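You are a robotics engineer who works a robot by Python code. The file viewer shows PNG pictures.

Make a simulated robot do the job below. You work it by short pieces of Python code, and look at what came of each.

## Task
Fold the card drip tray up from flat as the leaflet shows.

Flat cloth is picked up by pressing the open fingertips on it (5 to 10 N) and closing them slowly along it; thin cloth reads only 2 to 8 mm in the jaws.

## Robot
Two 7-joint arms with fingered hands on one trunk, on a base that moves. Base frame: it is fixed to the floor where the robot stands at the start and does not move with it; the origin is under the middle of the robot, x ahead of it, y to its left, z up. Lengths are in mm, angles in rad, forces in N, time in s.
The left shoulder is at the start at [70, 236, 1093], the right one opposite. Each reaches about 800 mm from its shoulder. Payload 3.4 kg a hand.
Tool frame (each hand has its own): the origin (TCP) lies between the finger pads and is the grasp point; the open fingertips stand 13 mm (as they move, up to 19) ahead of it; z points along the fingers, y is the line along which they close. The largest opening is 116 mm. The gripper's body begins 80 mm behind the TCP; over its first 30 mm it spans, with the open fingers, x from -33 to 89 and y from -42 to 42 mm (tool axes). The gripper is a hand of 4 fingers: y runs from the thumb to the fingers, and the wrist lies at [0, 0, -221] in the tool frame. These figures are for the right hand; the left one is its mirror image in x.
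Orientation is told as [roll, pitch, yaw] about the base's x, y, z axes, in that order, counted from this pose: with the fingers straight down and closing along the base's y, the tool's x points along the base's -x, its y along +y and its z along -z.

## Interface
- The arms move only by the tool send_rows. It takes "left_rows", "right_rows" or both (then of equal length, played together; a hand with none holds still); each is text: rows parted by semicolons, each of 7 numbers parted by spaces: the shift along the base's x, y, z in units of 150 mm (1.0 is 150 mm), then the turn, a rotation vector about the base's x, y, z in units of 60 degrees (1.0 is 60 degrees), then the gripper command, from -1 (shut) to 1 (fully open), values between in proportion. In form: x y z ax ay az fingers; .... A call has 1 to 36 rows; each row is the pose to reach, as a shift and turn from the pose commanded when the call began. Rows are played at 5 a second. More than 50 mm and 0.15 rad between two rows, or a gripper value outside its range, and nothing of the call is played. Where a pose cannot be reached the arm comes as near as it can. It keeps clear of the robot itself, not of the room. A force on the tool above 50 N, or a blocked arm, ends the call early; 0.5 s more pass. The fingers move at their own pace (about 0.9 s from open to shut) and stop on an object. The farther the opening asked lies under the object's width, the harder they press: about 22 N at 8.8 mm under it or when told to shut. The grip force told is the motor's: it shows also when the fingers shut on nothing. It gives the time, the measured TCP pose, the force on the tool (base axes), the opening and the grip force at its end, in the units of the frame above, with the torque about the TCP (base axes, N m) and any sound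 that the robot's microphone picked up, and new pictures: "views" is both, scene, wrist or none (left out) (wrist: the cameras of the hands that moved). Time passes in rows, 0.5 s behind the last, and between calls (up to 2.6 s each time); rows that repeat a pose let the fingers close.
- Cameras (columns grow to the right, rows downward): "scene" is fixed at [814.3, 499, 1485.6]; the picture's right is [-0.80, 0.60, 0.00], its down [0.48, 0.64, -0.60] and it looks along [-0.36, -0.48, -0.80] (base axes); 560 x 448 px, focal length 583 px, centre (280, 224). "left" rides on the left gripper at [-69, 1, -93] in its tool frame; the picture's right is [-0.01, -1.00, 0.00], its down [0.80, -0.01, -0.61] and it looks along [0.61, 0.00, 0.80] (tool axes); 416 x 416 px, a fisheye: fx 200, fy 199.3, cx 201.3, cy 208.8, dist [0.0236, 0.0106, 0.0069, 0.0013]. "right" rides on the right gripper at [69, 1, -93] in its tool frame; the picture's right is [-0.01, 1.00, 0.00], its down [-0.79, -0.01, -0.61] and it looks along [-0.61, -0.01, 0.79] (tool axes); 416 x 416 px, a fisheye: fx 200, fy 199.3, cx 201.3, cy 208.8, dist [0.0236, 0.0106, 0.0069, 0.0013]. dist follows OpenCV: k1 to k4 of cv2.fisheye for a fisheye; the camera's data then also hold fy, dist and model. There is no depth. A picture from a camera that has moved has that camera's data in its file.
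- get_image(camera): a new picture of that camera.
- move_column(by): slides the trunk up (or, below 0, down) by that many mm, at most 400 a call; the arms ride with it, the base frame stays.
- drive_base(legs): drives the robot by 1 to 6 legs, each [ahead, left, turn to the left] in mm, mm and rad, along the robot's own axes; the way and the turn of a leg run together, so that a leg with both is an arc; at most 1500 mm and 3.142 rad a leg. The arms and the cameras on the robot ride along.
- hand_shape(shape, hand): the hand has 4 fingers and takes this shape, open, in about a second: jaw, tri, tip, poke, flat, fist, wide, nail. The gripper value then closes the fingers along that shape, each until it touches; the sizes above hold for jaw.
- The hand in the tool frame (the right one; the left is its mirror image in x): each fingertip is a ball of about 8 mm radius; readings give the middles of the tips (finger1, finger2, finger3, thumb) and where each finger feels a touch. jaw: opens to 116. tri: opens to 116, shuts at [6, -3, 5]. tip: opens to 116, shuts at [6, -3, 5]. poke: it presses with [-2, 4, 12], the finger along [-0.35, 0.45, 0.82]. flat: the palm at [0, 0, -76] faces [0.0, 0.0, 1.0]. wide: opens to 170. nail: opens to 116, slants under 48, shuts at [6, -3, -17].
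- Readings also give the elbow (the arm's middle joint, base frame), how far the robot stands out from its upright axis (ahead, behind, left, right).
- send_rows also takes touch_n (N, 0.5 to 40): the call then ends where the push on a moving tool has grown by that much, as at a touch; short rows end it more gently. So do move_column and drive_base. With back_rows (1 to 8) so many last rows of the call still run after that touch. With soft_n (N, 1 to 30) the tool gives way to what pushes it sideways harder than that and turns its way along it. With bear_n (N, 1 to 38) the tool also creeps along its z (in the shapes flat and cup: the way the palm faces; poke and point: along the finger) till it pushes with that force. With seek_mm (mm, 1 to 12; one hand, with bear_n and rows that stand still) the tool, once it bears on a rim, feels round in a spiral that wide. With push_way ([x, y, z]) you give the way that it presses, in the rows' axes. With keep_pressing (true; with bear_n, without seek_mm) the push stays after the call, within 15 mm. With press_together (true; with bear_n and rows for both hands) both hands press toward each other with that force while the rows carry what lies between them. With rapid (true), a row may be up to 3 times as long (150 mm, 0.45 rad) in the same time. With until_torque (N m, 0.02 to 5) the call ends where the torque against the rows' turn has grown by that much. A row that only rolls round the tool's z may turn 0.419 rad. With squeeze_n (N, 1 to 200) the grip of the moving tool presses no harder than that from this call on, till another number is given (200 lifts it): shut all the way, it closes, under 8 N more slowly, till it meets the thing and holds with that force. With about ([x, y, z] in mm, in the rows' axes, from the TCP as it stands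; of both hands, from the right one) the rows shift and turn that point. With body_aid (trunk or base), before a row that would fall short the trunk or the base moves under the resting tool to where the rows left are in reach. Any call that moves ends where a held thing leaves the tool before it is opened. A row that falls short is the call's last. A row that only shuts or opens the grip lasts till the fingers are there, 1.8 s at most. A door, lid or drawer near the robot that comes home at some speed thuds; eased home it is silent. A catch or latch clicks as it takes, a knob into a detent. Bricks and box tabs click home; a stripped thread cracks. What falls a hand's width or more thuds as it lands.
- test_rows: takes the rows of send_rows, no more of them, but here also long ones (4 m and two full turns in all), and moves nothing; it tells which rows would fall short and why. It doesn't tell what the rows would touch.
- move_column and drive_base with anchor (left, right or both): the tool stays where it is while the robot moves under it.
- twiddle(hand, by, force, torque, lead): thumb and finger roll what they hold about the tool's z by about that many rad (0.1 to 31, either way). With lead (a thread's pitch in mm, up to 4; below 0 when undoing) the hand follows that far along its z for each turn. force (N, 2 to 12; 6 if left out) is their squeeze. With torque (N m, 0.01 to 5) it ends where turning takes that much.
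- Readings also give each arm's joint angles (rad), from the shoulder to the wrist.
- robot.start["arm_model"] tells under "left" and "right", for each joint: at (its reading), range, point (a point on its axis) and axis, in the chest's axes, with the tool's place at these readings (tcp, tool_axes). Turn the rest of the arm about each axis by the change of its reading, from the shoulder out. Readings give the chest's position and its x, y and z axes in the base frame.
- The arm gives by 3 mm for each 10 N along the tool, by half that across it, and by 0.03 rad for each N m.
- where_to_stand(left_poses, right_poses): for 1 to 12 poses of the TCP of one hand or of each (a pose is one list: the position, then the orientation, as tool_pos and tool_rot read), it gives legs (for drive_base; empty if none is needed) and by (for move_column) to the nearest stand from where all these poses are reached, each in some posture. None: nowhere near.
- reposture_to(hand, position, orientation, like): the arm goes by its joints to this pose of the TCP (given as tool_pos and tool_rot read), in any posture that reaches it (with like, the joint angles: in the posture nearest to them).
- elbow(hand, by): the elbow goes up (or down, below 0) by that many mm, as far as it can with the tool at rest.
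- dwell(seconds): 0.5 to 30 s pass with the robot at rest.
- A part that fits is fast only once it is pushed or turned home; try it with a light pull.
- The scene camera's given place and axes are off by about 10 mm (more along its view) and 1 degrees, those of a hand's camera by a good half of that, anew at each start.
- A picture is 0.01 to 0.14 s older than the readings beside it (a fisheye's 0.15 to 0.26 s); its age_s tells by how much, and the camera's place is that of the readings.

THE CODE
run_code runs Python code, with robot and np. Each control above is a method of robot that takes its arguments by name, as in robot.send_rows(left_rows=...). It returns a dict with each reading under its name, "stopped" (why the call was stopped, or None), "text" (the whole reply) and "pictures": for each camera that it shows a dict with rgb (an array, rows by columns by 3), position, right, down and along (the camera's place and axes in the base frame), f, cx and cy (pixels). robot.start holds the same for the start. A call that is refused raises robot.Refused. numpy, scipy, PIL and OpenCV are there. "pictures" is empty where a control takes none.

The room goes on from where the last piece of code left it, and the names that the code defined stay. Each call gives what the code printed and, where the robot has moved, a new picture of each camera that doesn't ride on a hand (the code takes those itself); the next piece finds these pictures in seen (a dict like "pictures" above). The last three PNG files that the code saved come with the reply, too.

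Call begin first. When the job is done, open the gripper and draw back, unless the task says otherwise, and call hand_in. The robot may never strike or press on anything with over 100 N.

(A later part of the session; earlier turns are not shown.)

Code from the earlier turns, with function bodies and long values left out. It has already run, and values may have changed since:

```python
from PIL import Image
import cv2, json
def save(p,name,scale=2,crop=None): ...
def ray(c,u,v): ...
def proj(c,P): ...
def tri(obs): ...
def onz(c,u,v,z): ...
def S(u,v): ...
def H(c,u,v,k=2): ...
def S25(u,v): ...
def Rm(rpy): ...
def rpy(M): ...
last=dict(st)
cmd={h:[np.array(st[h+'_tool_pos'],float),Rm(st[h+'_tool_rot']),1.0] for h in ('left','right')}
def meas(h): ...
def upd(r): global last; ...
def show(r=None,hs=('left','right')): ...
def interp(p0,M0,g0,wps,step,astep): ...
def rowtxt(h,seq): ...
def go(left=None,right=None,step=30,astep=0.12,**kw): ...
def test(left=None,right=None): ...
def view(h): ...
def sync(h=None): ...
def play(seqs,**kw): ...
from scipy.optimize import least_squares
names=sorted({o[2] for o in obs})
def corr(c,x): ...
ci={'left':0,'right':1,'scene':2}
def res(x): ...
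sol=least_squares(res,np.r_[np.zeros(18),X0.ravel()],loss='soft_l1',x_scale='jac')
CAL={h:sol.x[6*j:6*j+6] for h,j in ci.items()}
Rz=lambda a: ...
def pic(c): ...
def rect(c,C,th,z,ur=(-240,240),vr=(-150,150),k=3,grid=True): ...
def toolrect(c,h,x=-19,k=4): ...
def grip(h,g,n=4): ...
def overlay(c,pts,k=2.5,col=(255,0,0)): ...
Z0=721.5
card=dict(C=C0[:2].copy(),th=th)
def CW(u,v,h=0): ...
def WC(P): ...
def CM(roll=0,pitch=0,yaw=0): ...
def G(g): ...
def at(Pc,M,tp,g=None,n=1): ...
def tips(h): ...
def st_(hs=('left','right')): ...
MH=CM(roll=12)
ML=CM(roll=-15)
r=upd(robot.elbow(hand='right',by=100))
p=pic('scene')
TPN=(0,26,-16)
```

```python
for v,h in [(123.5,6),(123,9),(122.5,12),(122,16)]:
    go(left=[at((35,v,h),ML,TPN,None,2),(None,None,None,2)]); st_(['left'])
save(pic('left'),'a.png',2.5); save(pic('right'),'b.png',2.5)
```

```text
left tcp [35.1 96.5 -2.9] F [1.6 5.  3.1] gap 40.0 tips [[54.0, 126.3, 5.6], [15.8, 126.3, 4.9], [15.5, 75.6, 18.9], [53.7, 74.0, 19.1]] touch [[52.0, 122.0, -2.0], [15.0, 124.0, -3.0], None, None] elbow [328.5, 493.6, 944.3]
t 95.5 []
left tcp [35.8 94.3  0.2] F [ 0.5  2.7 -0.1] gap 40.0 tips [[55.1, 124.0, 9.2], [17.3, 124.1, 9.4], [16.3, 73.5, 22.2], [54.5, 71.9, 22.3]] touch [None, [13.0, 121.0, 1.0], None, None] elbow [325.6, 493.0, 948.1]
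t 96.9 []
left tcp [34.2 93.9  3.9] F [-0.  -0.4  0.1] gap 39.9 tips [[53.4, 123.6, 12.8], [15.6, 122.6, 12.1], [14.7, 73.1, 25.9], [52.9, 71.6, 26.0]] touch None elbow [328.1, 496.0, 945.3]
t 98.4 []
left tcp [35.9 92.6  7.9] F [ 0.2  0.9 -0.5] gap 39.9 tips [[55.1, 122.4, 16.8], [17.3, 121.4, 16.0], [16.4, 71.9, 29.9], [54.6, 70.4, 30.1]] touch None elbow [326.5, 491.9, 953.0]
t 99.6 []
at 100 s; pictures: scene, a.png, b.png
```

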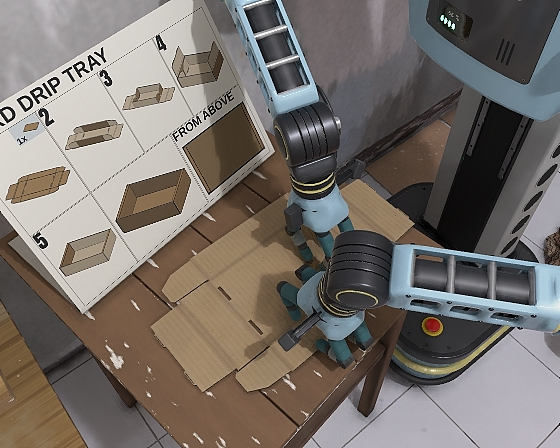

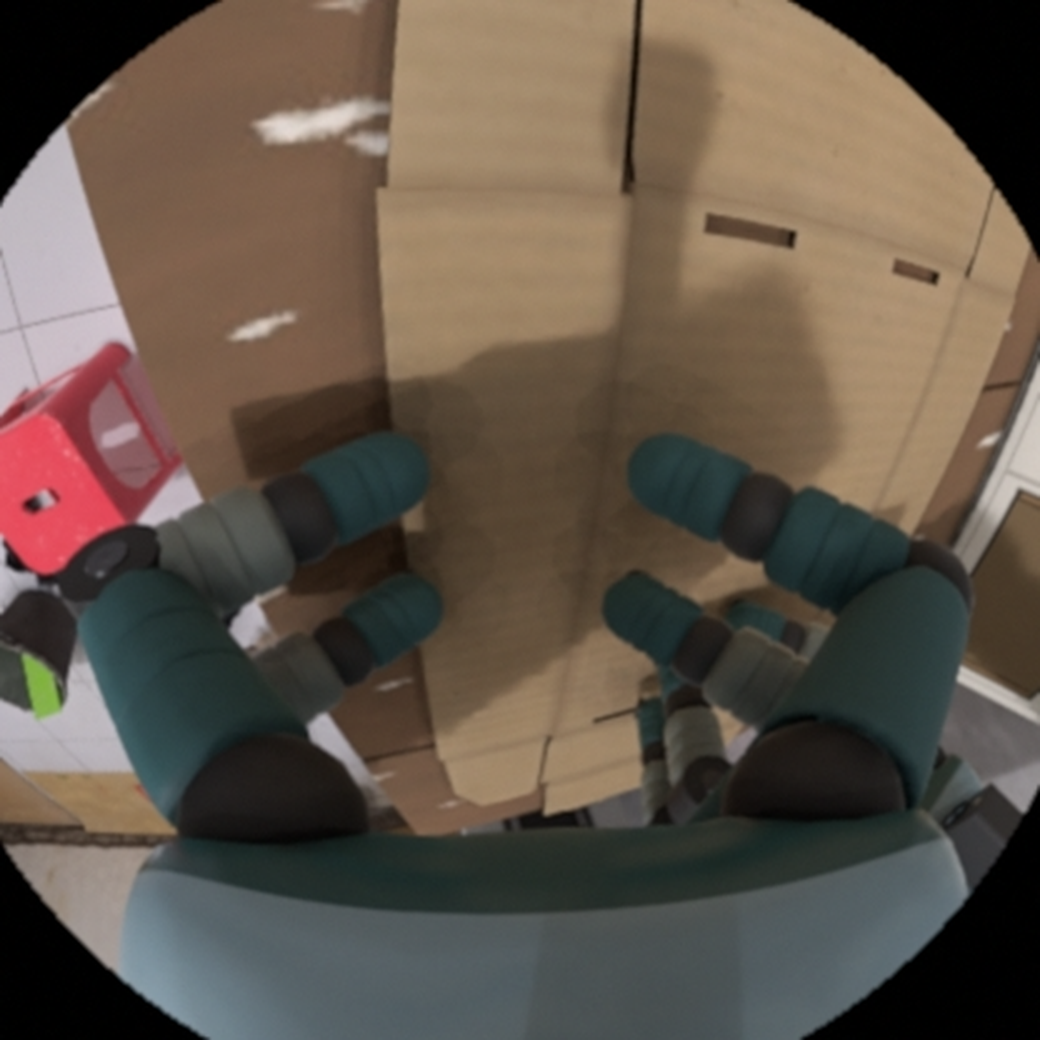

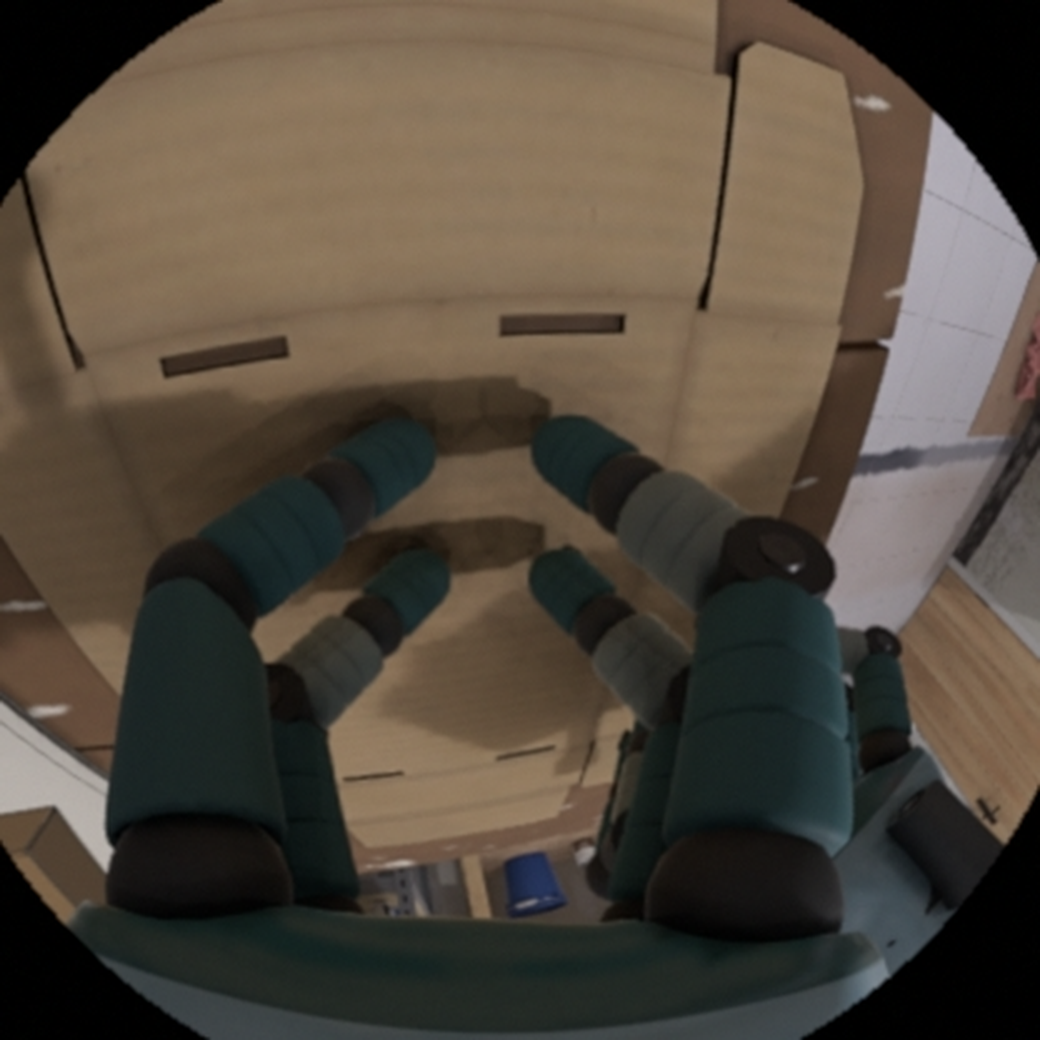

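```python
LT1=np.array([428.,-219,982]); LT2=np.array([840.,-146,982])
def segd(p,a,b):
    t=np.clip((p-a)@(b-a)/((b-a)@(b-a)),0,1); return np.linalg.norm(p-a-t*(b-a))
def clear():
    e=np.array(last['right_elbow']); p,M=meas('right'); w=p-221*M[:,2]
    return round(min(segd(e+(w-e)*t,LT1,LT2) for t in np.linspace(0,1,11)))
go(left=[at((35,200,90),ML,TPN)])
upd(robot.hand_shape(shape='jaw',hand='left')); cmd['left'][2]=1
go(left=[at((0,300,120),CM(roll=-30),(0,0,0),G(2))])
go(right=[at((-55,0,50),MH,(0,-18,5))]); print(clear(),last['right_elbow'])
go(right=[at((-20,20,90),CM(yaw=45),(0,0,5),G(90))]); print(clear(),last['right_elbow'])
go(right=[at((0,0,70),CM(yaw=90),(0,0,5),G(90))]); print(clear(),last['right_elbow'],last['right_joint angles'])
# card model
def card_polys(a):
    "a: dict of angles in deg: L,R, ears Ln,Lf,Rn,Rf, ends n1,n2,n3,f1,f2,f3"
    g=lambda k: np.radians(a.get(k,0)); out={}
    hz=-1.5
    out['base']=np.array([[-103,-69.5,0],[103,-69.5,0],[103,69.5,0],[-103,69.5,0]],float)
    for su in(-1,1):
        for sv in (-1,1): out['slot%d%d'%(su,sv)]=np.array([[su*94.7,sv*22,0],[su*98.7,sv*22,0],[su*98.7,sv*51,0],[su*94.7,sv*51,0]])
    for W,sv in (('L',1),('R',-1)):
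        t=g(W); up=np.array([0,sv*np.cos(t),np.sin(t)]); n=np.array([0,-sv*np.sin(t),np.cos(t)]); o=np.array([0,sv*69.5,hz]); eu=np.array([1.,0,0])
        out[W]=np.array([o+eu*u+up*r for u,r in ((-100,0),(100,0),(100,51),(-100,51))])
        for E,su in (('n',-1),('f',1)):
            b=g(W+E); d=su*eu*np.cos(b)+n*np.sin(b)
            out[W+E]=np.array([o+eu*su*99.5+d*l+up*r for l,r in ((0,3),(62,3),(65.5,7),(65.5,33),(40,45.5),(0,49))])
    for E,su in (('n',-1),('f',1)):
        o=np.array([su*103,0,hz]); t=0
        for k,l,w0,w1 in ((1,52,70.5,70.5),(2,7,67,67),(3,48.5,67,64)):
            t+=g(E+str(k)); d=np.array([su*np.cos(t),0,np.sin(t)]); ev=np.array([0,1.,0])
            out[E+str(k)]=np.array([o-ev*w0,o+ev*w0,o+d*l+ev*w1,o+d*l-ev*w1]); o=o+d*l
    return out
ang={}
def draw(c,a=None,k=2.5,gain=1,crop=None):
    a=ang if a is None else a
    im=np.array(Image.fromarray(c['rgb']).resize((int(c['rgb'].shape[1]*k),int(c['rgb'].shape[0]*k)),Image.LANCZOS))
    im=np.clip(im*float(gain),0,255).astype(np.uint8)
    for n,P in card_polys(a).items():
        Q=np.vstack([np.linspace(P[i],P[(i+1)%len(P)],12) for i in range(len(P))])
        uv=(proj(c,np.array([CW(*q) for q in Q]))+.5)*k
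        cv2.polylines(im,[np.round(uv*8).astype(np.int32)],True,(0,255,255),1,cv2.LINE_AA,3)
    im=Image.fromarray(im)
    return im.crop([int(x*k) for x in crop]) if crop else im
def locate(cs,rad=14,apply=True):
    A=[];B=[]
    for c in cs:
        for su in(-1,1):
            for sv in(-1,1):
                u0,v0=su*96.7,sv*36.5; k=2
                uv=proj(c,CW(u0,v0))[0]
                if not(10<uv[0]<c['rgb'].shape[1]-10 and 10<uv[1]<c['rgb'].shape[0]-10): continue
                im=rect(c,card['C'],card['th'],Z0-0.3,(u0-rad-8,u0+rad+8),(v0-rad-20,v0+rad+20),k,False).astype(np.float32).mean(2)
                T=np.ones((40*k,16*k),np.float32); T[int(5.5*k):int(34.5*k),6*k:10*k]=0; T=cv2.GaussianBlur(T,(0,0),1.5)
                m=cv2.matchTemplate(im,T,cv2.TM_CCOEFF_NORMED); _,mx,_,loc=cv2.minMaxLoc(m)
                if mx>0.72:
                    A.append([u0,v0]); B.append([u0-rad+loc[0]/k-.25,v0+rad-loc[1]/k+.25])
    A=np.array(A);B=np.array(B)
    if len(A)<2: print('locate: only',len(A),B-A if len(A) else ''); return
    a=A-A.mean(0); b=B-B.mean(0)
    if np.abs(a).max()<1: dt=0
    else: dt=np.arctan2((a[:,0]*b[:,1]-a[:,1]*b[:,0]).sum(),(a*b).sum())
    R2=Rz(dt)[:2,:2]; t=B.mean(0)-R2@A.mean(0)
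    print('locate n',len(A),'shift',np.round(t,1),'turn',round(np.degrees(dt),2),'res',np.round(np.abs(B-A@R2.T-t).max(),1))
    if apply: card['C']=CW(t[0],t[1])[:2]; card['th']+=dt; print(card['C'].round(1),round(np.degrees(card['th']),2))
ps=pic('scene'); pr=pic('right'); locate([ps,pr]); draw(pr).save('a.png'); draw(ps).save('b.png')
```

```text
146 [379.0, -167.5, 1110.9]
168 [377.4, -117.9, 1106.6]
142 [382.4, -130.2, 1083.1] [1.792, 0.084, -1.901, 1.321, -1.269, 1.33, 1.08]
locate n 5 shift [ 0.6 -1. ] turn -1.43 res 3.6
[530.7 134.1] 3.17
at 109 s; pictures: scene, a.png, b.png
```

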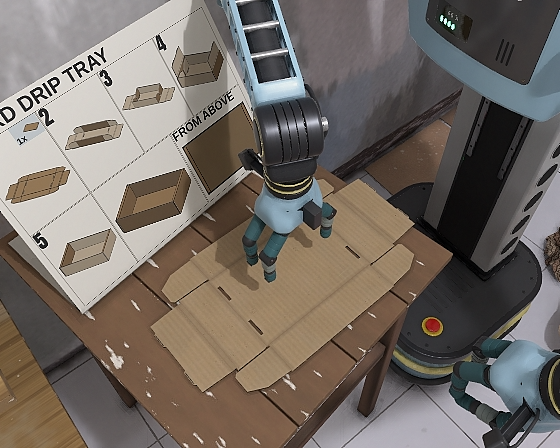

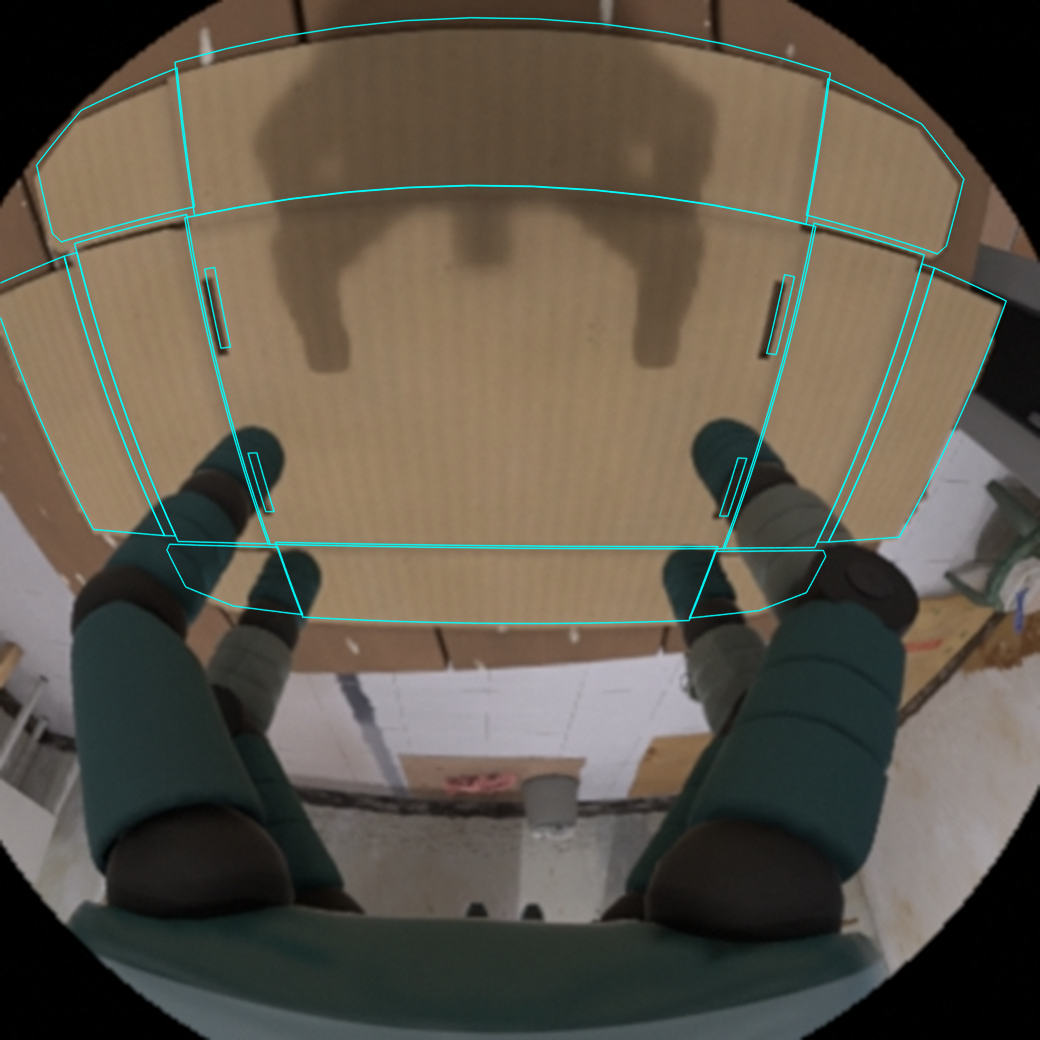

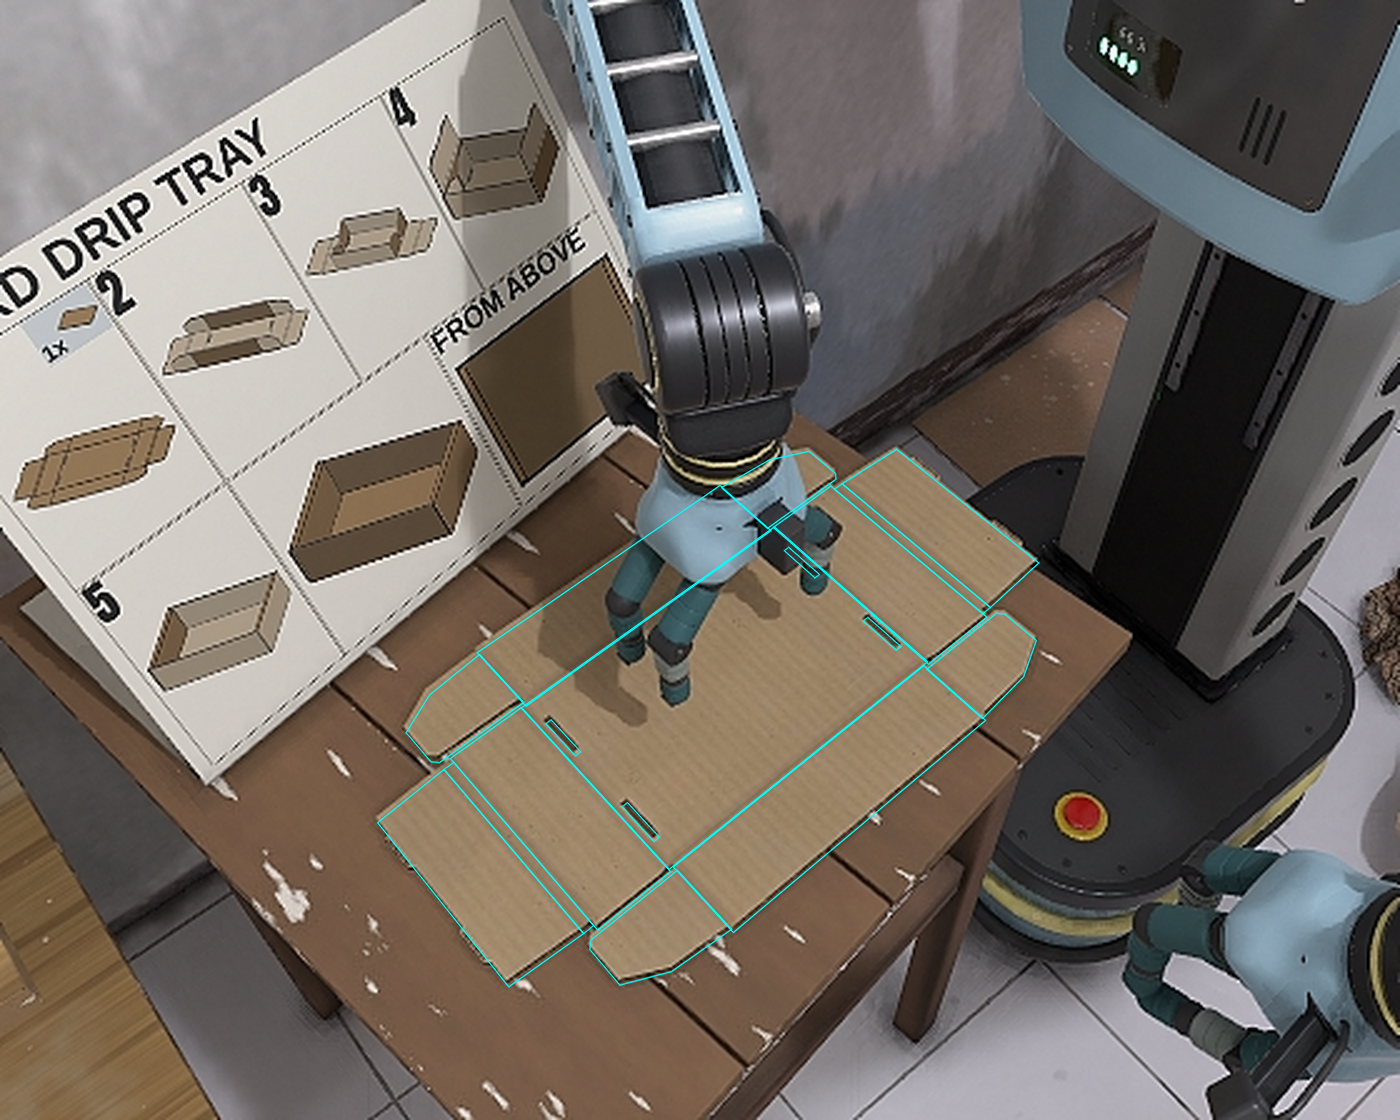

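```python
def slots_px(c,rad=12):
    out={}
    for su in(-1,1):
        for sv in(-1,1):
            u0,v0=su*96.7,sv*36.5; k=4
            uv=proj(c,CW(u0,v0))[0]
            if not(10<uv[0]<c['rgb'].shape[1]-10 and 10<uv[1]<c['rgb'].shape[0]-10): continue
            im=rect(c,card['C'],card['th'],Z0-0.3,(u0-rad-8,u0+rad+8),(v0-rad-20,v0+rad+20),k,False).astype(np.float32).mean(2)
            T=np.ones((40*k,16*k),np.float32); T[int(5.5*k):int(34.5*k),6*k:10*k]=0; T=cv2.GaussianBlur(T,(0,0),3)
            m=cv2.matchTemplate(im,T,cv2.TM_CCOEFF_NORMED); _,mx,_,loc=cv2.minMaxLoc(m)
            if mx>0.75: out[{-1:'n',1:'f'}[su]+{-1:'r',1:'l'}[sv]]=proj(c,CW(u0-rad+(loc[0]-.5)/k,v0+rad-(loc[1]-.5)/k,-0.3))[0]
    return out
obs2=[]
def add(h):
    upd(robot.dwell(seconds=0.5)); raw=robot.get_image(camera=h)['pictures'][h]; d=slots_px(corr(raw,CAL[h])); print(h,list(d))
    for n,(u,v) in d.items(): obs2.append((h,raw,n,u,v))
add('right')
go(right=[at((0,50,90),CM(yaw=90),(0,0,5),1)]); add('right')
go(right=[at((-40,20,110),CM(yaw=180),(0,0,5),1)]); add('right'); print(clear())
go(right=[at((20,20,110),CM(yaw=180),(0,0,5),1)]); add('right'); print(clear())
go(right=[at((0,20,120),CM(yaw=90),(0,0,5),1),at((-130,-40,150),CM(yaw=10),(0,0,5),1)]); add('right'); add('scene'); print(clear())
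go(left=[at((20,100,120),CM(yaw=45),(0,0,5),1),at((30,20,100),CM(yaw=90),(0,0,5),1)]); add('left')
go(left=[at((30,40,110),CM(yaw=180),(0,0,5),1)]); add('left')
go(left=[at((30,60,120),CM(yaw=90),(0,0,5),1),at((30,40,120),CM(yaw=0),(0,0,5),1)]); add('left')
go(left=[at((0,300,120),CM(roll=-30),(0,0,0),G(2))])
MP={'nr':(-96.7,-36.5),'nl':(-96.7,36.5),'fr':(96.7,-36.5),'fl':(96.7,36.5)}
def res2(x):
    out=list(res(x[:-3])); cx,cy,t=x[-3:]
    for h,c,n,u,v in obs2:
        P=Rz(t)@np.array([*MP[n],0])+[cx,cy,721.2]
        out+=list((proj(corr(c,x[6*ci[h]:6*ci[h]+6]),P)[0]-[u,v])/0.5)
    return np.array(out)
sol2=least_squares(res2,np.r_[sol.x,card['C'],card['th']],loss='soft_l1',x_scale='jac')
CAL={h:sol2.x[6*j:6*j+6] for h,j in ci.items()}
np.set_printoptions(suppress=True,linewidth=200)
print({h:np.round(v,4) for h,v in CAL.items()}, np.round(sol2.fun[-2*len(obs2):]*.5,1))
PT=dict(zip(names,sol2.x[18:-3].reshape(-1,3))); print(sol2.x[-3:],{k:PT[k].round(1) for k in ('T1','T2','LB1','LB2','nr')})
card['C']=sol2.x[-3:-1].copy(); card['th']=sol2.x[-1]
```

```text
right ['nr', 'fr']
right ['nr', 'nl', 'fr', 'fl']
right ['nr', 'nl']
142
right ['nr', 'nl', 'fr', 'fl']
156
right ['nr', 'nl', 'fr', 'fl']
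scene ['nr', 'nl', 'fr', 'fl']
216
left ['nl', 'fr', 'fl']
left ['nr', 'nl', 'fr', 'fl']
left ['nr', 'nl', 'fr', 'fl']
{'left': array([-0.003 , -0.0066,  0.0066, -2.9929,  3.6261,  0.7633]), 'right': array([-0.0126,  0.0006,  0.0013,  3.2202, -5.1135,  4.8345]), 'scene': array([-0.023 , -0.0139,  0.0242,  8.8297,  1.9122,  1.663 ])} [-0.3 -1.3 -1.7 -1.3 -0.6  0.2 -0.6  0.5 -0.1  0.1  0.   0.3  0.4 -1.3  0.4 -1.5  0.6 -0.2  0.5 -0.1  1.  -0.2  0.9 -0.5  0.9  0.   0.6  0.3  0.6 -0.2  0.4 -0.1  0.  -0.1 -0.2 -0.1  0.5 -0.1  0.1
 -0.4 -0.4 -0.5 -0.  -0.8 -0.2 -1.   0.8 -0.8 -0.  -0.7  0.4 -1.   0.4 -1.1  0.1  0.5  0.7  0.5  0.1  0.4  0.2  0. ]
[530.5486355  135.78381293   0.05221875] {'T1': array([309.3, 264.9, 714.3]), 'T2': array([779.6, 339.7, 719. ]), 'LB1': array([393.9, -66.5, 721.9]), 'LB2': array([806.8,   3.6, 724.4]), 'nr': array([437.7,  94.5, 720.6])}
at 141 s; pictures: scene
```

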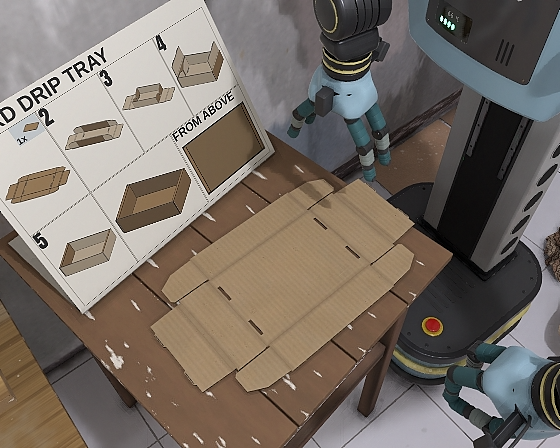

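```python
ps=pic('scene')
TC=onz(ps,*S25(1132,636)[1:],718.5); Tb=onz(ps,*S25(1018,763)[1:],718.5); Tc=onz(ps,*S25(744,1066)[1:],718.5); Td=onz(ps,*S25(838,442)[1:],718.5)
print(TC,Tb,Tc,Td, np.degrees(np.arctan2(*(Tc-TC)[1::-1])), np.degrees(np.arctan2(*(Td-TC)[1::-1])))
tth=np.radians(9.3)
def TW(a,b): return (Rz(tth)@np.array([a,b,0.]))[:2]+TC[:2]   # a from near edge, b from left edge (neg = on table)
def WT(P): return (Rz(-tth)@np.array([P[0]-TC[0],P[1]-TC[1],0]))[:2]
print(WT(card['C']),WT(PT['T2']),WT(PT['LB1']),WT(PT['LB2']))
def press(h,Pc,M,tp,g,F=7):
    go(**{h:[at((Pc[0],Pc[1],14),M,tp,g,3)]})
    hh=7
    while True:
        go(**{h:[at((Pc[0],Pc[1],hh),M,tp,g,2),(None,None,None,2)]})
        f=last[h+'_contact_force'][2]
        if f>F-1.5 or hh<-1: break
        hh-=min(2.5,max(0.7,(F-f)/3.5))
    print('pressed h',round(hh,1),'F',f)
def slide(h,C1,th1,step=12,astep=0.08,n=None):
    p0,M0,g=cmd[h]; C0_=np.r_[card['C'],0]; dth=th1-card['th']; C1=np.r_[C1,0]
    n=n or max(2,int(np.ceil(np.linalg.norm(C1-C0_)/step)),int(np.ceil(abs(dth)/astep)))
    seq=[(C0_+(C1-C0_)*i/n+Rz(dth*i/n)@(p0-C0_),Rz(dth*i/n)@M0,g) for i in range(1,n+1)]
    r=play({h:seq+[seq[-1]]*2}); card['C']=C1[:2]; card['th']=th1; return r
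go(right=[at((-60,-20,100),CM(yaw=45),(0,0,5),G(90)),at((0,-12,50),CM(yaw=90),(0,0,5),G(90))])
press('right',(0,-12),CM(yaw=90),(0,0,5),G(90),8); st_(['right'])
slide('right',TW(190,-86),tth); st_(['right']); print(clear())
ps=pic('scene'); pr=pic('right'); locate([ps,pr]); draw(pr,gain=1.3).save('a.png'); print(WT(card['C']))
```

```text
[312.45737192 265.56690302 718.5       ] [429.98888038 285.13200181 718.5       ] [665.280226   323.52190219 718.5       ] [351.3368671   32.35879568 718.5       ] 9.328155186487363 -80.5349342248489
[ 194.25116688 -163.32156589] [472.95386025  -2.36098856] [  26.76062036 -340.82243351] [ 445.50077527 -338.45914183]
pressed h 4.5 F 7.3
right tcp [  0.1 -13.1  12.5] F [0.1 0.1 7.3] gap 91.9 tips [[-53.8, -31.3, 8.0], [-53.3, 6.7, 7.2], [52.8, 4.8, 8.2], [52.5, -32.0, 7.6]] touch [[-58.0, -31.0, 0.0], [-57.0, 6.0, 1.0], None, [58.0, -29.0, 1.0]] elbow [388.6, -130.8, 1054.4]
t 147.9 []
right tcp [ -0.4 -12.7  12.1] F [-0.6 -1.3  5.2] gap 88.7 tips [[-54.0, -31.7, 8.6], [-53.8, 7.1, 6.8], [52.3, 5.2, 7.7], [52.0, -31.6, 7.2]] touch [None, [-59.0, 7.0, 0.0], [56.0, 7.0, 1.0], [56.0, -29.0, -0.0]] elbow [379.1, -66.5, 1038.9]
t 150.3 []
170
locate: only 0 
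[190. -86.]
at 150 s; pictures: scene, a.png
```

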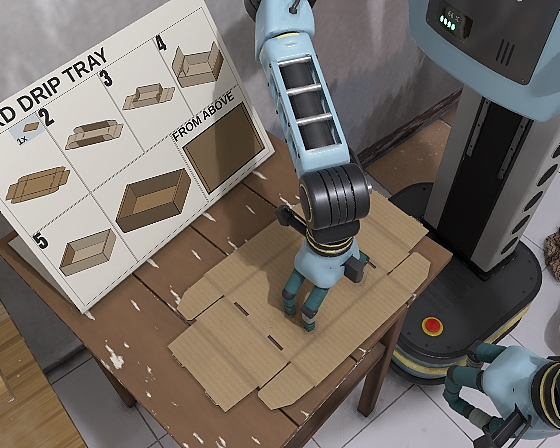

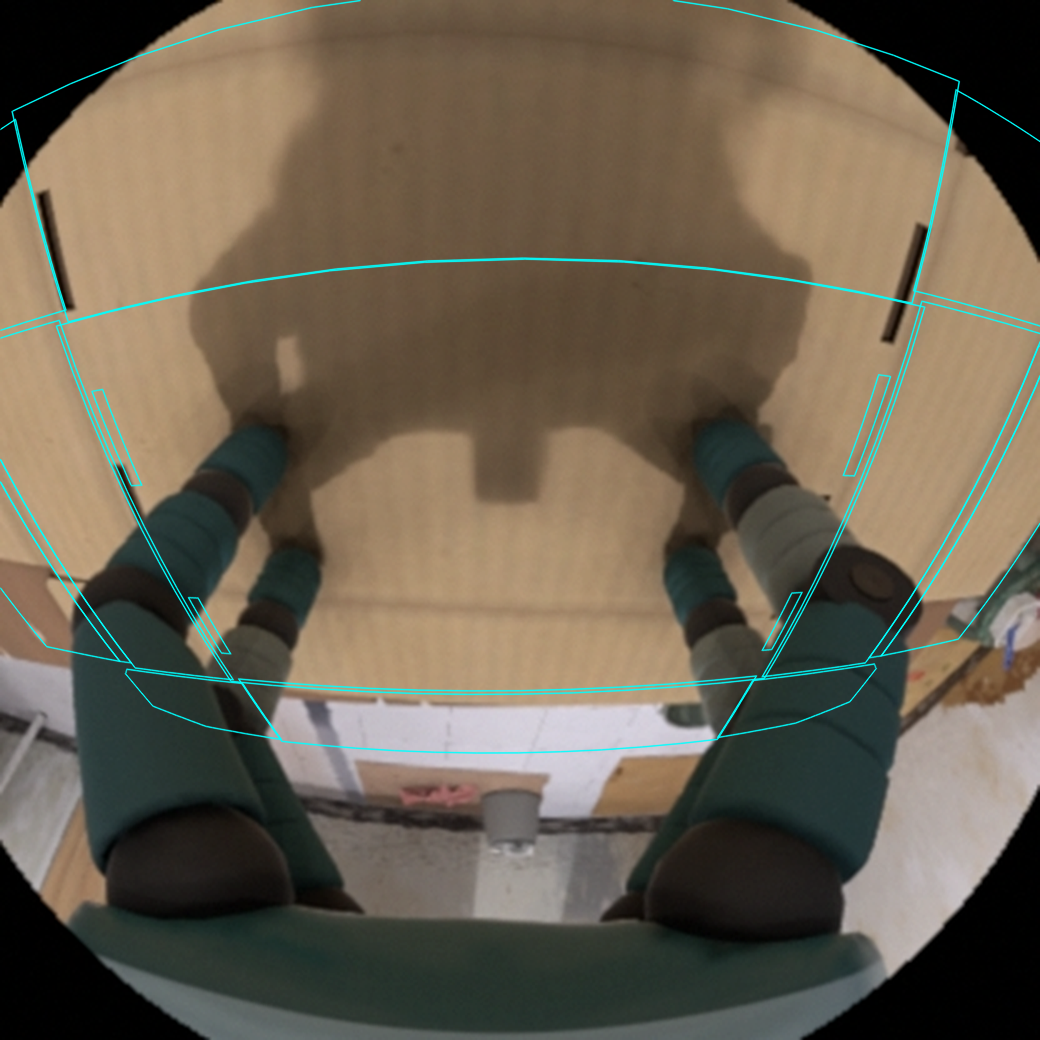

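```python
card['C']=CW(0,-42)[:2]
locate([ps,pr],rad=18); locate([ps,pr],rad=8); print(WT(card['C'])); st_(['right'])
p0,M0,g=cmd['right']
for i in range(1,4):
    go(right=[(p0+Rz(tth)@np.array([0,5.*i,0]),M0,g,4)]); st_(['right'])
    locate([pic('scene'),pic('right')],rad=10)
print(WT(card['C']))
```

```text
locate n 4 shift [ 3.6 -1.6] turn -4.14 res 1.4
[524.4 169. ] 5.16
locate n 4 shift [0. 0.] turn -0.01 res 1.3
[524.4 169. ] 5.15
[ 193.57351324 -129.54664681]
right tcp [-6.2 30.5 12.1] F [-0.5 -1.4  5.2] gap 88.7 tips [[-58.3, 7.6, 8.6], [-60.9, 46.3, 6.8], [45.0, 52.2, 7.7], [47.4, 15.4, 7.2]] touch [None, [-66.0, 46.0, 0.0], [49.0, 55.0, 1.0], [52.0, 19.0, -0.0]] elbow [379.1, -66.5, 1038.9]
t 150.3 []
right tcp [-5.8 33.8 10.1] F [-0.3 -2.6  7.5] gap 90.6 tips [[-58.3, 11.2, 5.1], [-60.6, 49.4, 4.8], [45.4, 55.6, 5.8], [49.2, 19.3, 4.8]] touch [[-61.0, 11.0, -2.0], [-64.0, 48.0, -1.0], [50.0, 57.0, -1.0], [49.0, 19.0, -2.0]] elbow [381.3, -58.8, 1036.9]
t 151.6 []
locate n 4 shift [1.8 4.1] turn 0.19 res 0.8
[525.9 173.2] 5.34
right tcp [-8.  34.3 12.5] F [ 0.1 -1.9  8.3] gap 91.4 tips [[-60.6, 12.0, 7.5], [-62.7, 50.2, 7.1], [43.3, 55.8, 8.2], [47.0, 18.8, 7.8]] touch [[-65.0, 15.0, 0.0], [-66.0, 50.0, 1.0], [47.0, 58.0, 1.0], [51.0, 21.0, 1.0]] elbow [377.2, -54.3, 1037.7]
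t 153.1 []
locate n 4 shift [-0.4  1.7] turn 0.2 res 1.2
[525.3 174.9] 5.53
right tcp [-8.1 37.9 10.8] F [ 1.1 -2.5  5.9] gap 87.7 tips [[-60.6, 15.6, 5.9], [-62.7, 53.8, 5.5], [44.5, 60.0, 6.4], [45.0, 22.2, 6.3]] touch [[-62.0, 17.0, -2.0], [-66.0, 53.0, -1.0], [50.0, 60.0, -1.0], None] elbow [377.7, -48.9, 1036.0]
t 154.3 []
locate n 4 shift [-0.8  5.9] turn -0.64 res 2.9
[523.9 180.7] 4.9
[ 194.95744475 -117.9130475 ]
at 154 s; pictures: scene
```

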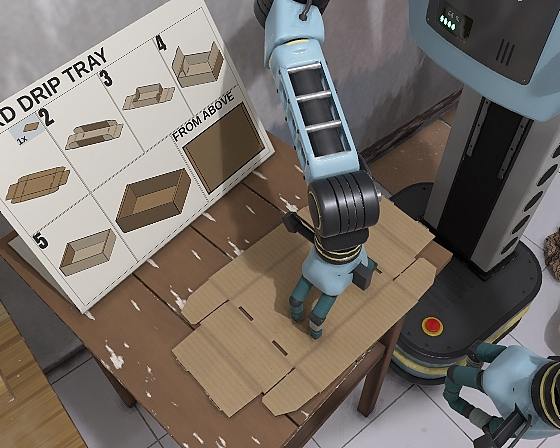

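```python
def up(h,d=15):
    return go(**{h:[(cmd[h][0]+[0,0,d],None,None,2)]})
up('right')
locate([pic('scene'),pic('right')],rad=10)
go(right=[at((0,-15,22),CM(yaw=90),(0,0,5),G(90))])
press('right',(0,-15),CM(yaw=90),(0,0,5),G(90),14)
slide('right',TW(190,-86),tth,step=3,astep=0.01); st_(['right']); print(clear())
ps=pic('scene'); pr=pic('right'); locate([ps,pr],rad=18); draw(pr,gain=1.3).save('a.png'); print(WT(card['C']))
```

```text
locate n 4 shift [ 0.6 -1. ] turn -0.16 res 3.3
[524.5 179.8] 4.74
pressed h 1.5 F 14.7
right tcp [  0.8 -16.8   9.6] F [ 1.5 -1.5 13.8] gap 88.9 tips [[-51.3, -36.0, 4.6], [-51.3, 2.6, 4.6], [53.5, 2.4, 6.3], [55.0, -35.5, 5.8]] touch [[-54.0, -36.0, -1.0], [-53.0, 3.0, -1.0], [59.0, 1.0, -2.0], [60.0, -35.0, -1.0]] elbow [382.5, -68.7, 1040.3]
t 164.9 []
168
locate n 5 shift [  2.4 -12. ] turn -3.43 res 0.7
[518.2 199.9] 5.87
[192.42158188 -98.00557003]
at 165 s; pictures: scene, a.png
```

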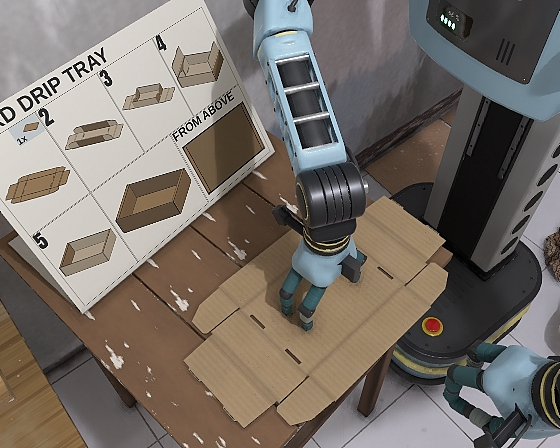

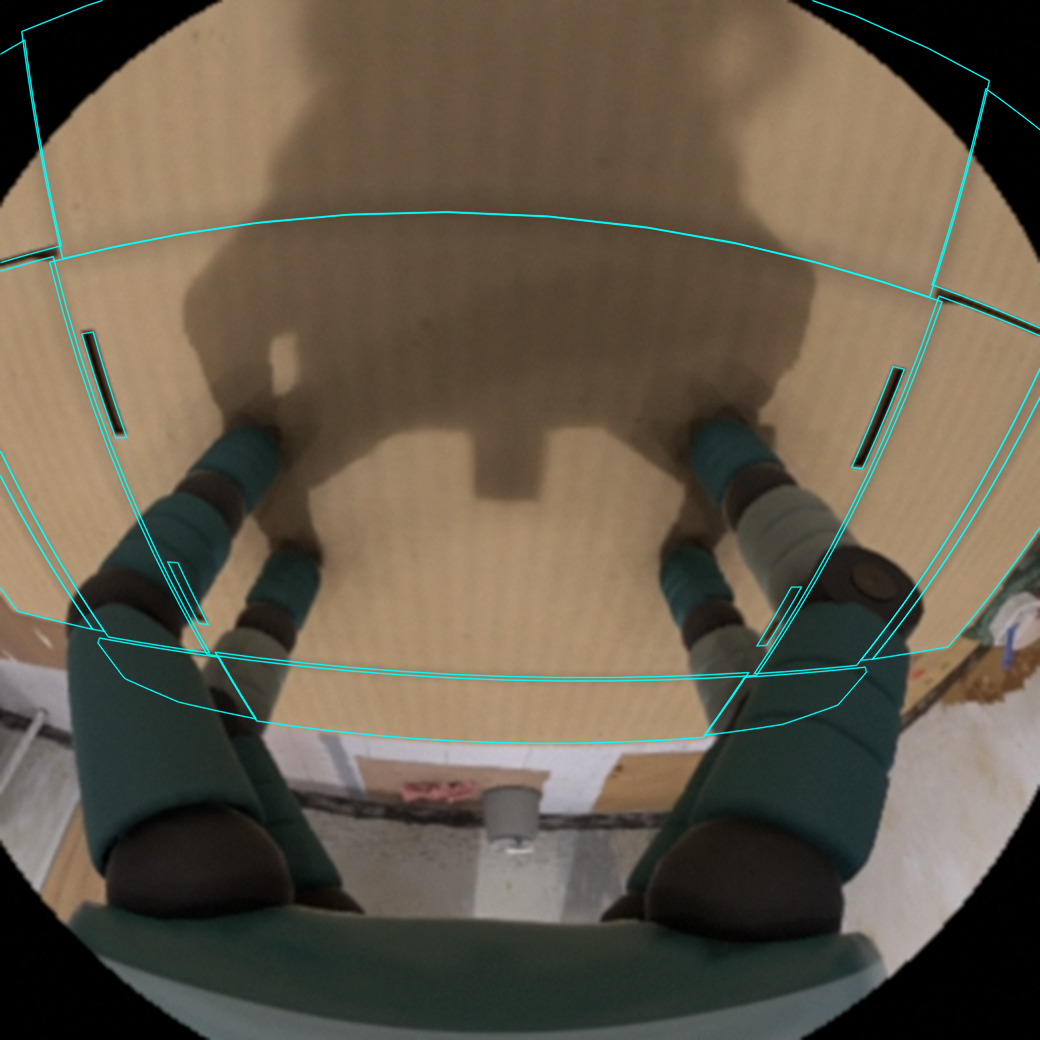

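```python
c0=card['C'].copy(); t0=card['th']
slide('right',CW(0,18)[:2],t0+0.03,step=3,astep=0.01); card['C']=(c0*0.4+card['C']*0.6); card['th']=t0
locate([pic('scene'),pic('right')],rad=14); print(WT(card['C']))
up('right'); go(right=[at((0,-8,22),CM(yaw=90),(0,0,5),G(90))])
press('right',(0,-8),CM(yaw=90),(0,0,5),G(90),14)
locate([pic('scene'),pic('right')],rad=10); print(WT(card['C'])); st_(['right'])
def wall_wp(theta,tilt,r=41,u=0,sv=1,gapy=9):
    t=np.radians(theta); upv=np.array([0,sv*np.cos(t),np.sin(t)]); n=np.array([0,-sv*np.sin(t),np.cos(t)])
    M=CM(roll=-sv*tilt); Mc=Rz(-card['th'])@M
    # soft choice of the leading tip
    w=np.tanh(3*(Mc[:,1]@n)); tp=np.array([0,gapy*w,5])
    extra=gapy*(abs(Mc[:,1]@n)-w*(Mc[:,1]@n))
    Pc=np.array([u,sv*69.5,-1.5])+upv*r-n*(9.5+extra)
    return at(Pc,M,tp,G(2))
w0=wall_wp(-25,85,r=46)
pre=(w0[0]+Rz(card['th'])@np.array([0,60,0]),w0[1],G(2))
print(WT(w0[0]),w0[0])
print(test(left=[pre,w0]+[wall_wp(t,ti) for t,ti in ((0,85),(45,75),(90,60),(130,45))]))
```

```text
locate n 5 shift [-0.6  5.1] turn 0.39 res 1.9
[516.  215.7] 6.26
[192.77551581 -82.08145703]
pressed h 1.6 F 14.4
locate n 5 shift [-0.1  0. ] turn 0.01 res 0.7
[515.9 215.8] 6.28
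[192.72629114 -82.03330462]
right tcp [-0.  -8.6 11.6] F [-0.5  1.2 14.4] gap 89.7 tips [[-53.0, -27.1, 6.8], [-53.6, 10.5, 6.9], [53.0, 9.8, 6.2], [52.5, -27.3, 7.7]] touch [[-58.0, -27.0, 0.0], [-56.0, 9.0, -1.0], [58.0, 9.0, -1.0], [57.0, -30.0, 0.0]] elbow [378.8, -51.7, 1038.3]
t 173.7 []
[198.68123983  30.70527002] [503.56500022 327.9762218  683.44060991]
every row is in reach
left fingertips at the last pose, as now bent (base frame): [[528.0, 273.0, 752.0], [490.0, 269.0, 754.0], [491.0, 262.0, 761.0], [529.0, 267.0, 760.0]]
at 174 s; pictures: scene
```

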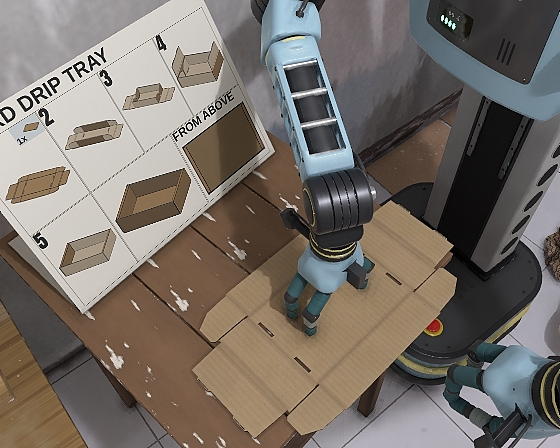

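```python
go(left=[pre]); go(left=[w0],step=15); st_(['left'])
def tilt_of(t): return float(np.interp(t,[0,45,90,130],[85,75,60,48]))
for t in [-10,0,10,20,30,45,60]:
    go(left=[wall_wp(t,tilt_of(t)),(None,None,None,3)],step=6); print(t,end=' '); st_(['left'])
st_(['right'])
ang['L']=60; draw(pic('right'),gain=1.3).save('a.png'); draw(pic('left')).save('b.png')
```

```text
left tcp [ -3.2 109.9 -37.9] F [-0.3  0.2  0.4] gap 0.0 tips [[16.1, 105.5, -44.2], [-21.7, 106.9, -43.8], [-22.3, 105.0, -33.7], [16.3, 105.6, -34.4]] touch None elbow [231.0, 541.3, 883.5]
t 177.7 []
-10 left tcp [ -2.6 111.4 -26.9] F [-0.8  0.6 -1.7] gap 0.0 tips [[16.7, 107.0, -33.1], [-21.1, 108.4, -32.8], [-21.7, 106.6, -22.7], [16.9, 107.2, -23.4]] touch [None, None, [-21.0, 118.0, -0.0], None] elbow [227.3, 546.5, 889.1]
t 178.9 []
0 left tcp [ -1.7 116.  -20.4] F [ 1.3  1.7 -0.9] gap 0.0 tips [[17.6, 111.7, -26.6], [-20.2, 113.0, -26.3], [-20.8, 111.2, -16.2], [17.8, 111.9, -16.9]] touch [None, None, [-21.0, 119.0, 2.0], None] elbow [225.0, 552.0, 893.2]
t 180.0 []
10 left tcp [ -1.2 116.9 -12.5] F [ 0.2  3.6 -4.3] gap 0.0 tips [[18.1, 112.7, -18.9], [-19.7, 114.1, -18.5], [-19.6, 112.3, -8.8], [18.3, 112.5, -9.1]] touch [None, None, [-20.0, 117.0, 8.0], [18.0, 118.0, 8.0]] elbow [218.8, 558.3, 900.2]
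t 181.6 []
20 left tcp [ -1.  119.6  -4.8] F [ 0.6  3.1 -4.7] gap 0.0 tips [[18.2, 115.6, -11.3], [-19.6, 117.1, -10.9], [-19.8, 115.7, -1.1], [18.5, 115.0, -1.6]] touch None elbow [217.8, 563.9, 912.6]
t 182.8 []
30 left tcp [ -2.4 117.5   3.7] F [-0.2  3.5 -4.2] gap 0.0 tips [[16.9, 113.9, -3.0], [-20.9, 115.3, -2.5], [-21.2, 113.4, 7.2], [17.1, 112.9, 6.7]] touch None elbow [214.5, 573.5, 922.4]
t 183.9 []
45 left tcp [ -1.4 111.2  15.1] F [-0.6  2.7 -2.9] gap 0.0 tips [[17.9, 107.9, 8.2], [-19.9, 109.3, 8.9], [-20.2, 106.9, 18.5], [18.1, 106.3, 17.8]] touch None elbow [209.5, 576.0, 930.4]
t 185.5 []
60 left tcp [  0.  105.5  23.4] F [ 0.6  2.9 -4.9] gap 0.0 tips [[19.3, 102.9, 16.3], [-18.5, 104.1, 16.9], [-18.8, 100.9, 26.3], [19.5, 100.5, 25.8]] touch None elbow [208.1, 583.8, 942.9]
t 186.7 []
right tcp [ 1.3 -8.  11.8] F [-1.3  0.1 14.6] gap 90.9 tips [[-52.1, -26.0, 6.7], [-51.4, 11.0, 7.2], [54.3, 11.2, 6.2], [54.6, -26.8, 7.4]] touch [[-56.0, -26.0, -1.0], [-56.0, 11.0, -0.0], [59.0, 12.0, -0.0], [59.0, -25.0, 0.0]] elbow [378.0, -55.3, 1040.0]
t 186.7 []
at 187 s; pictures: scene, a.png, b.png
```

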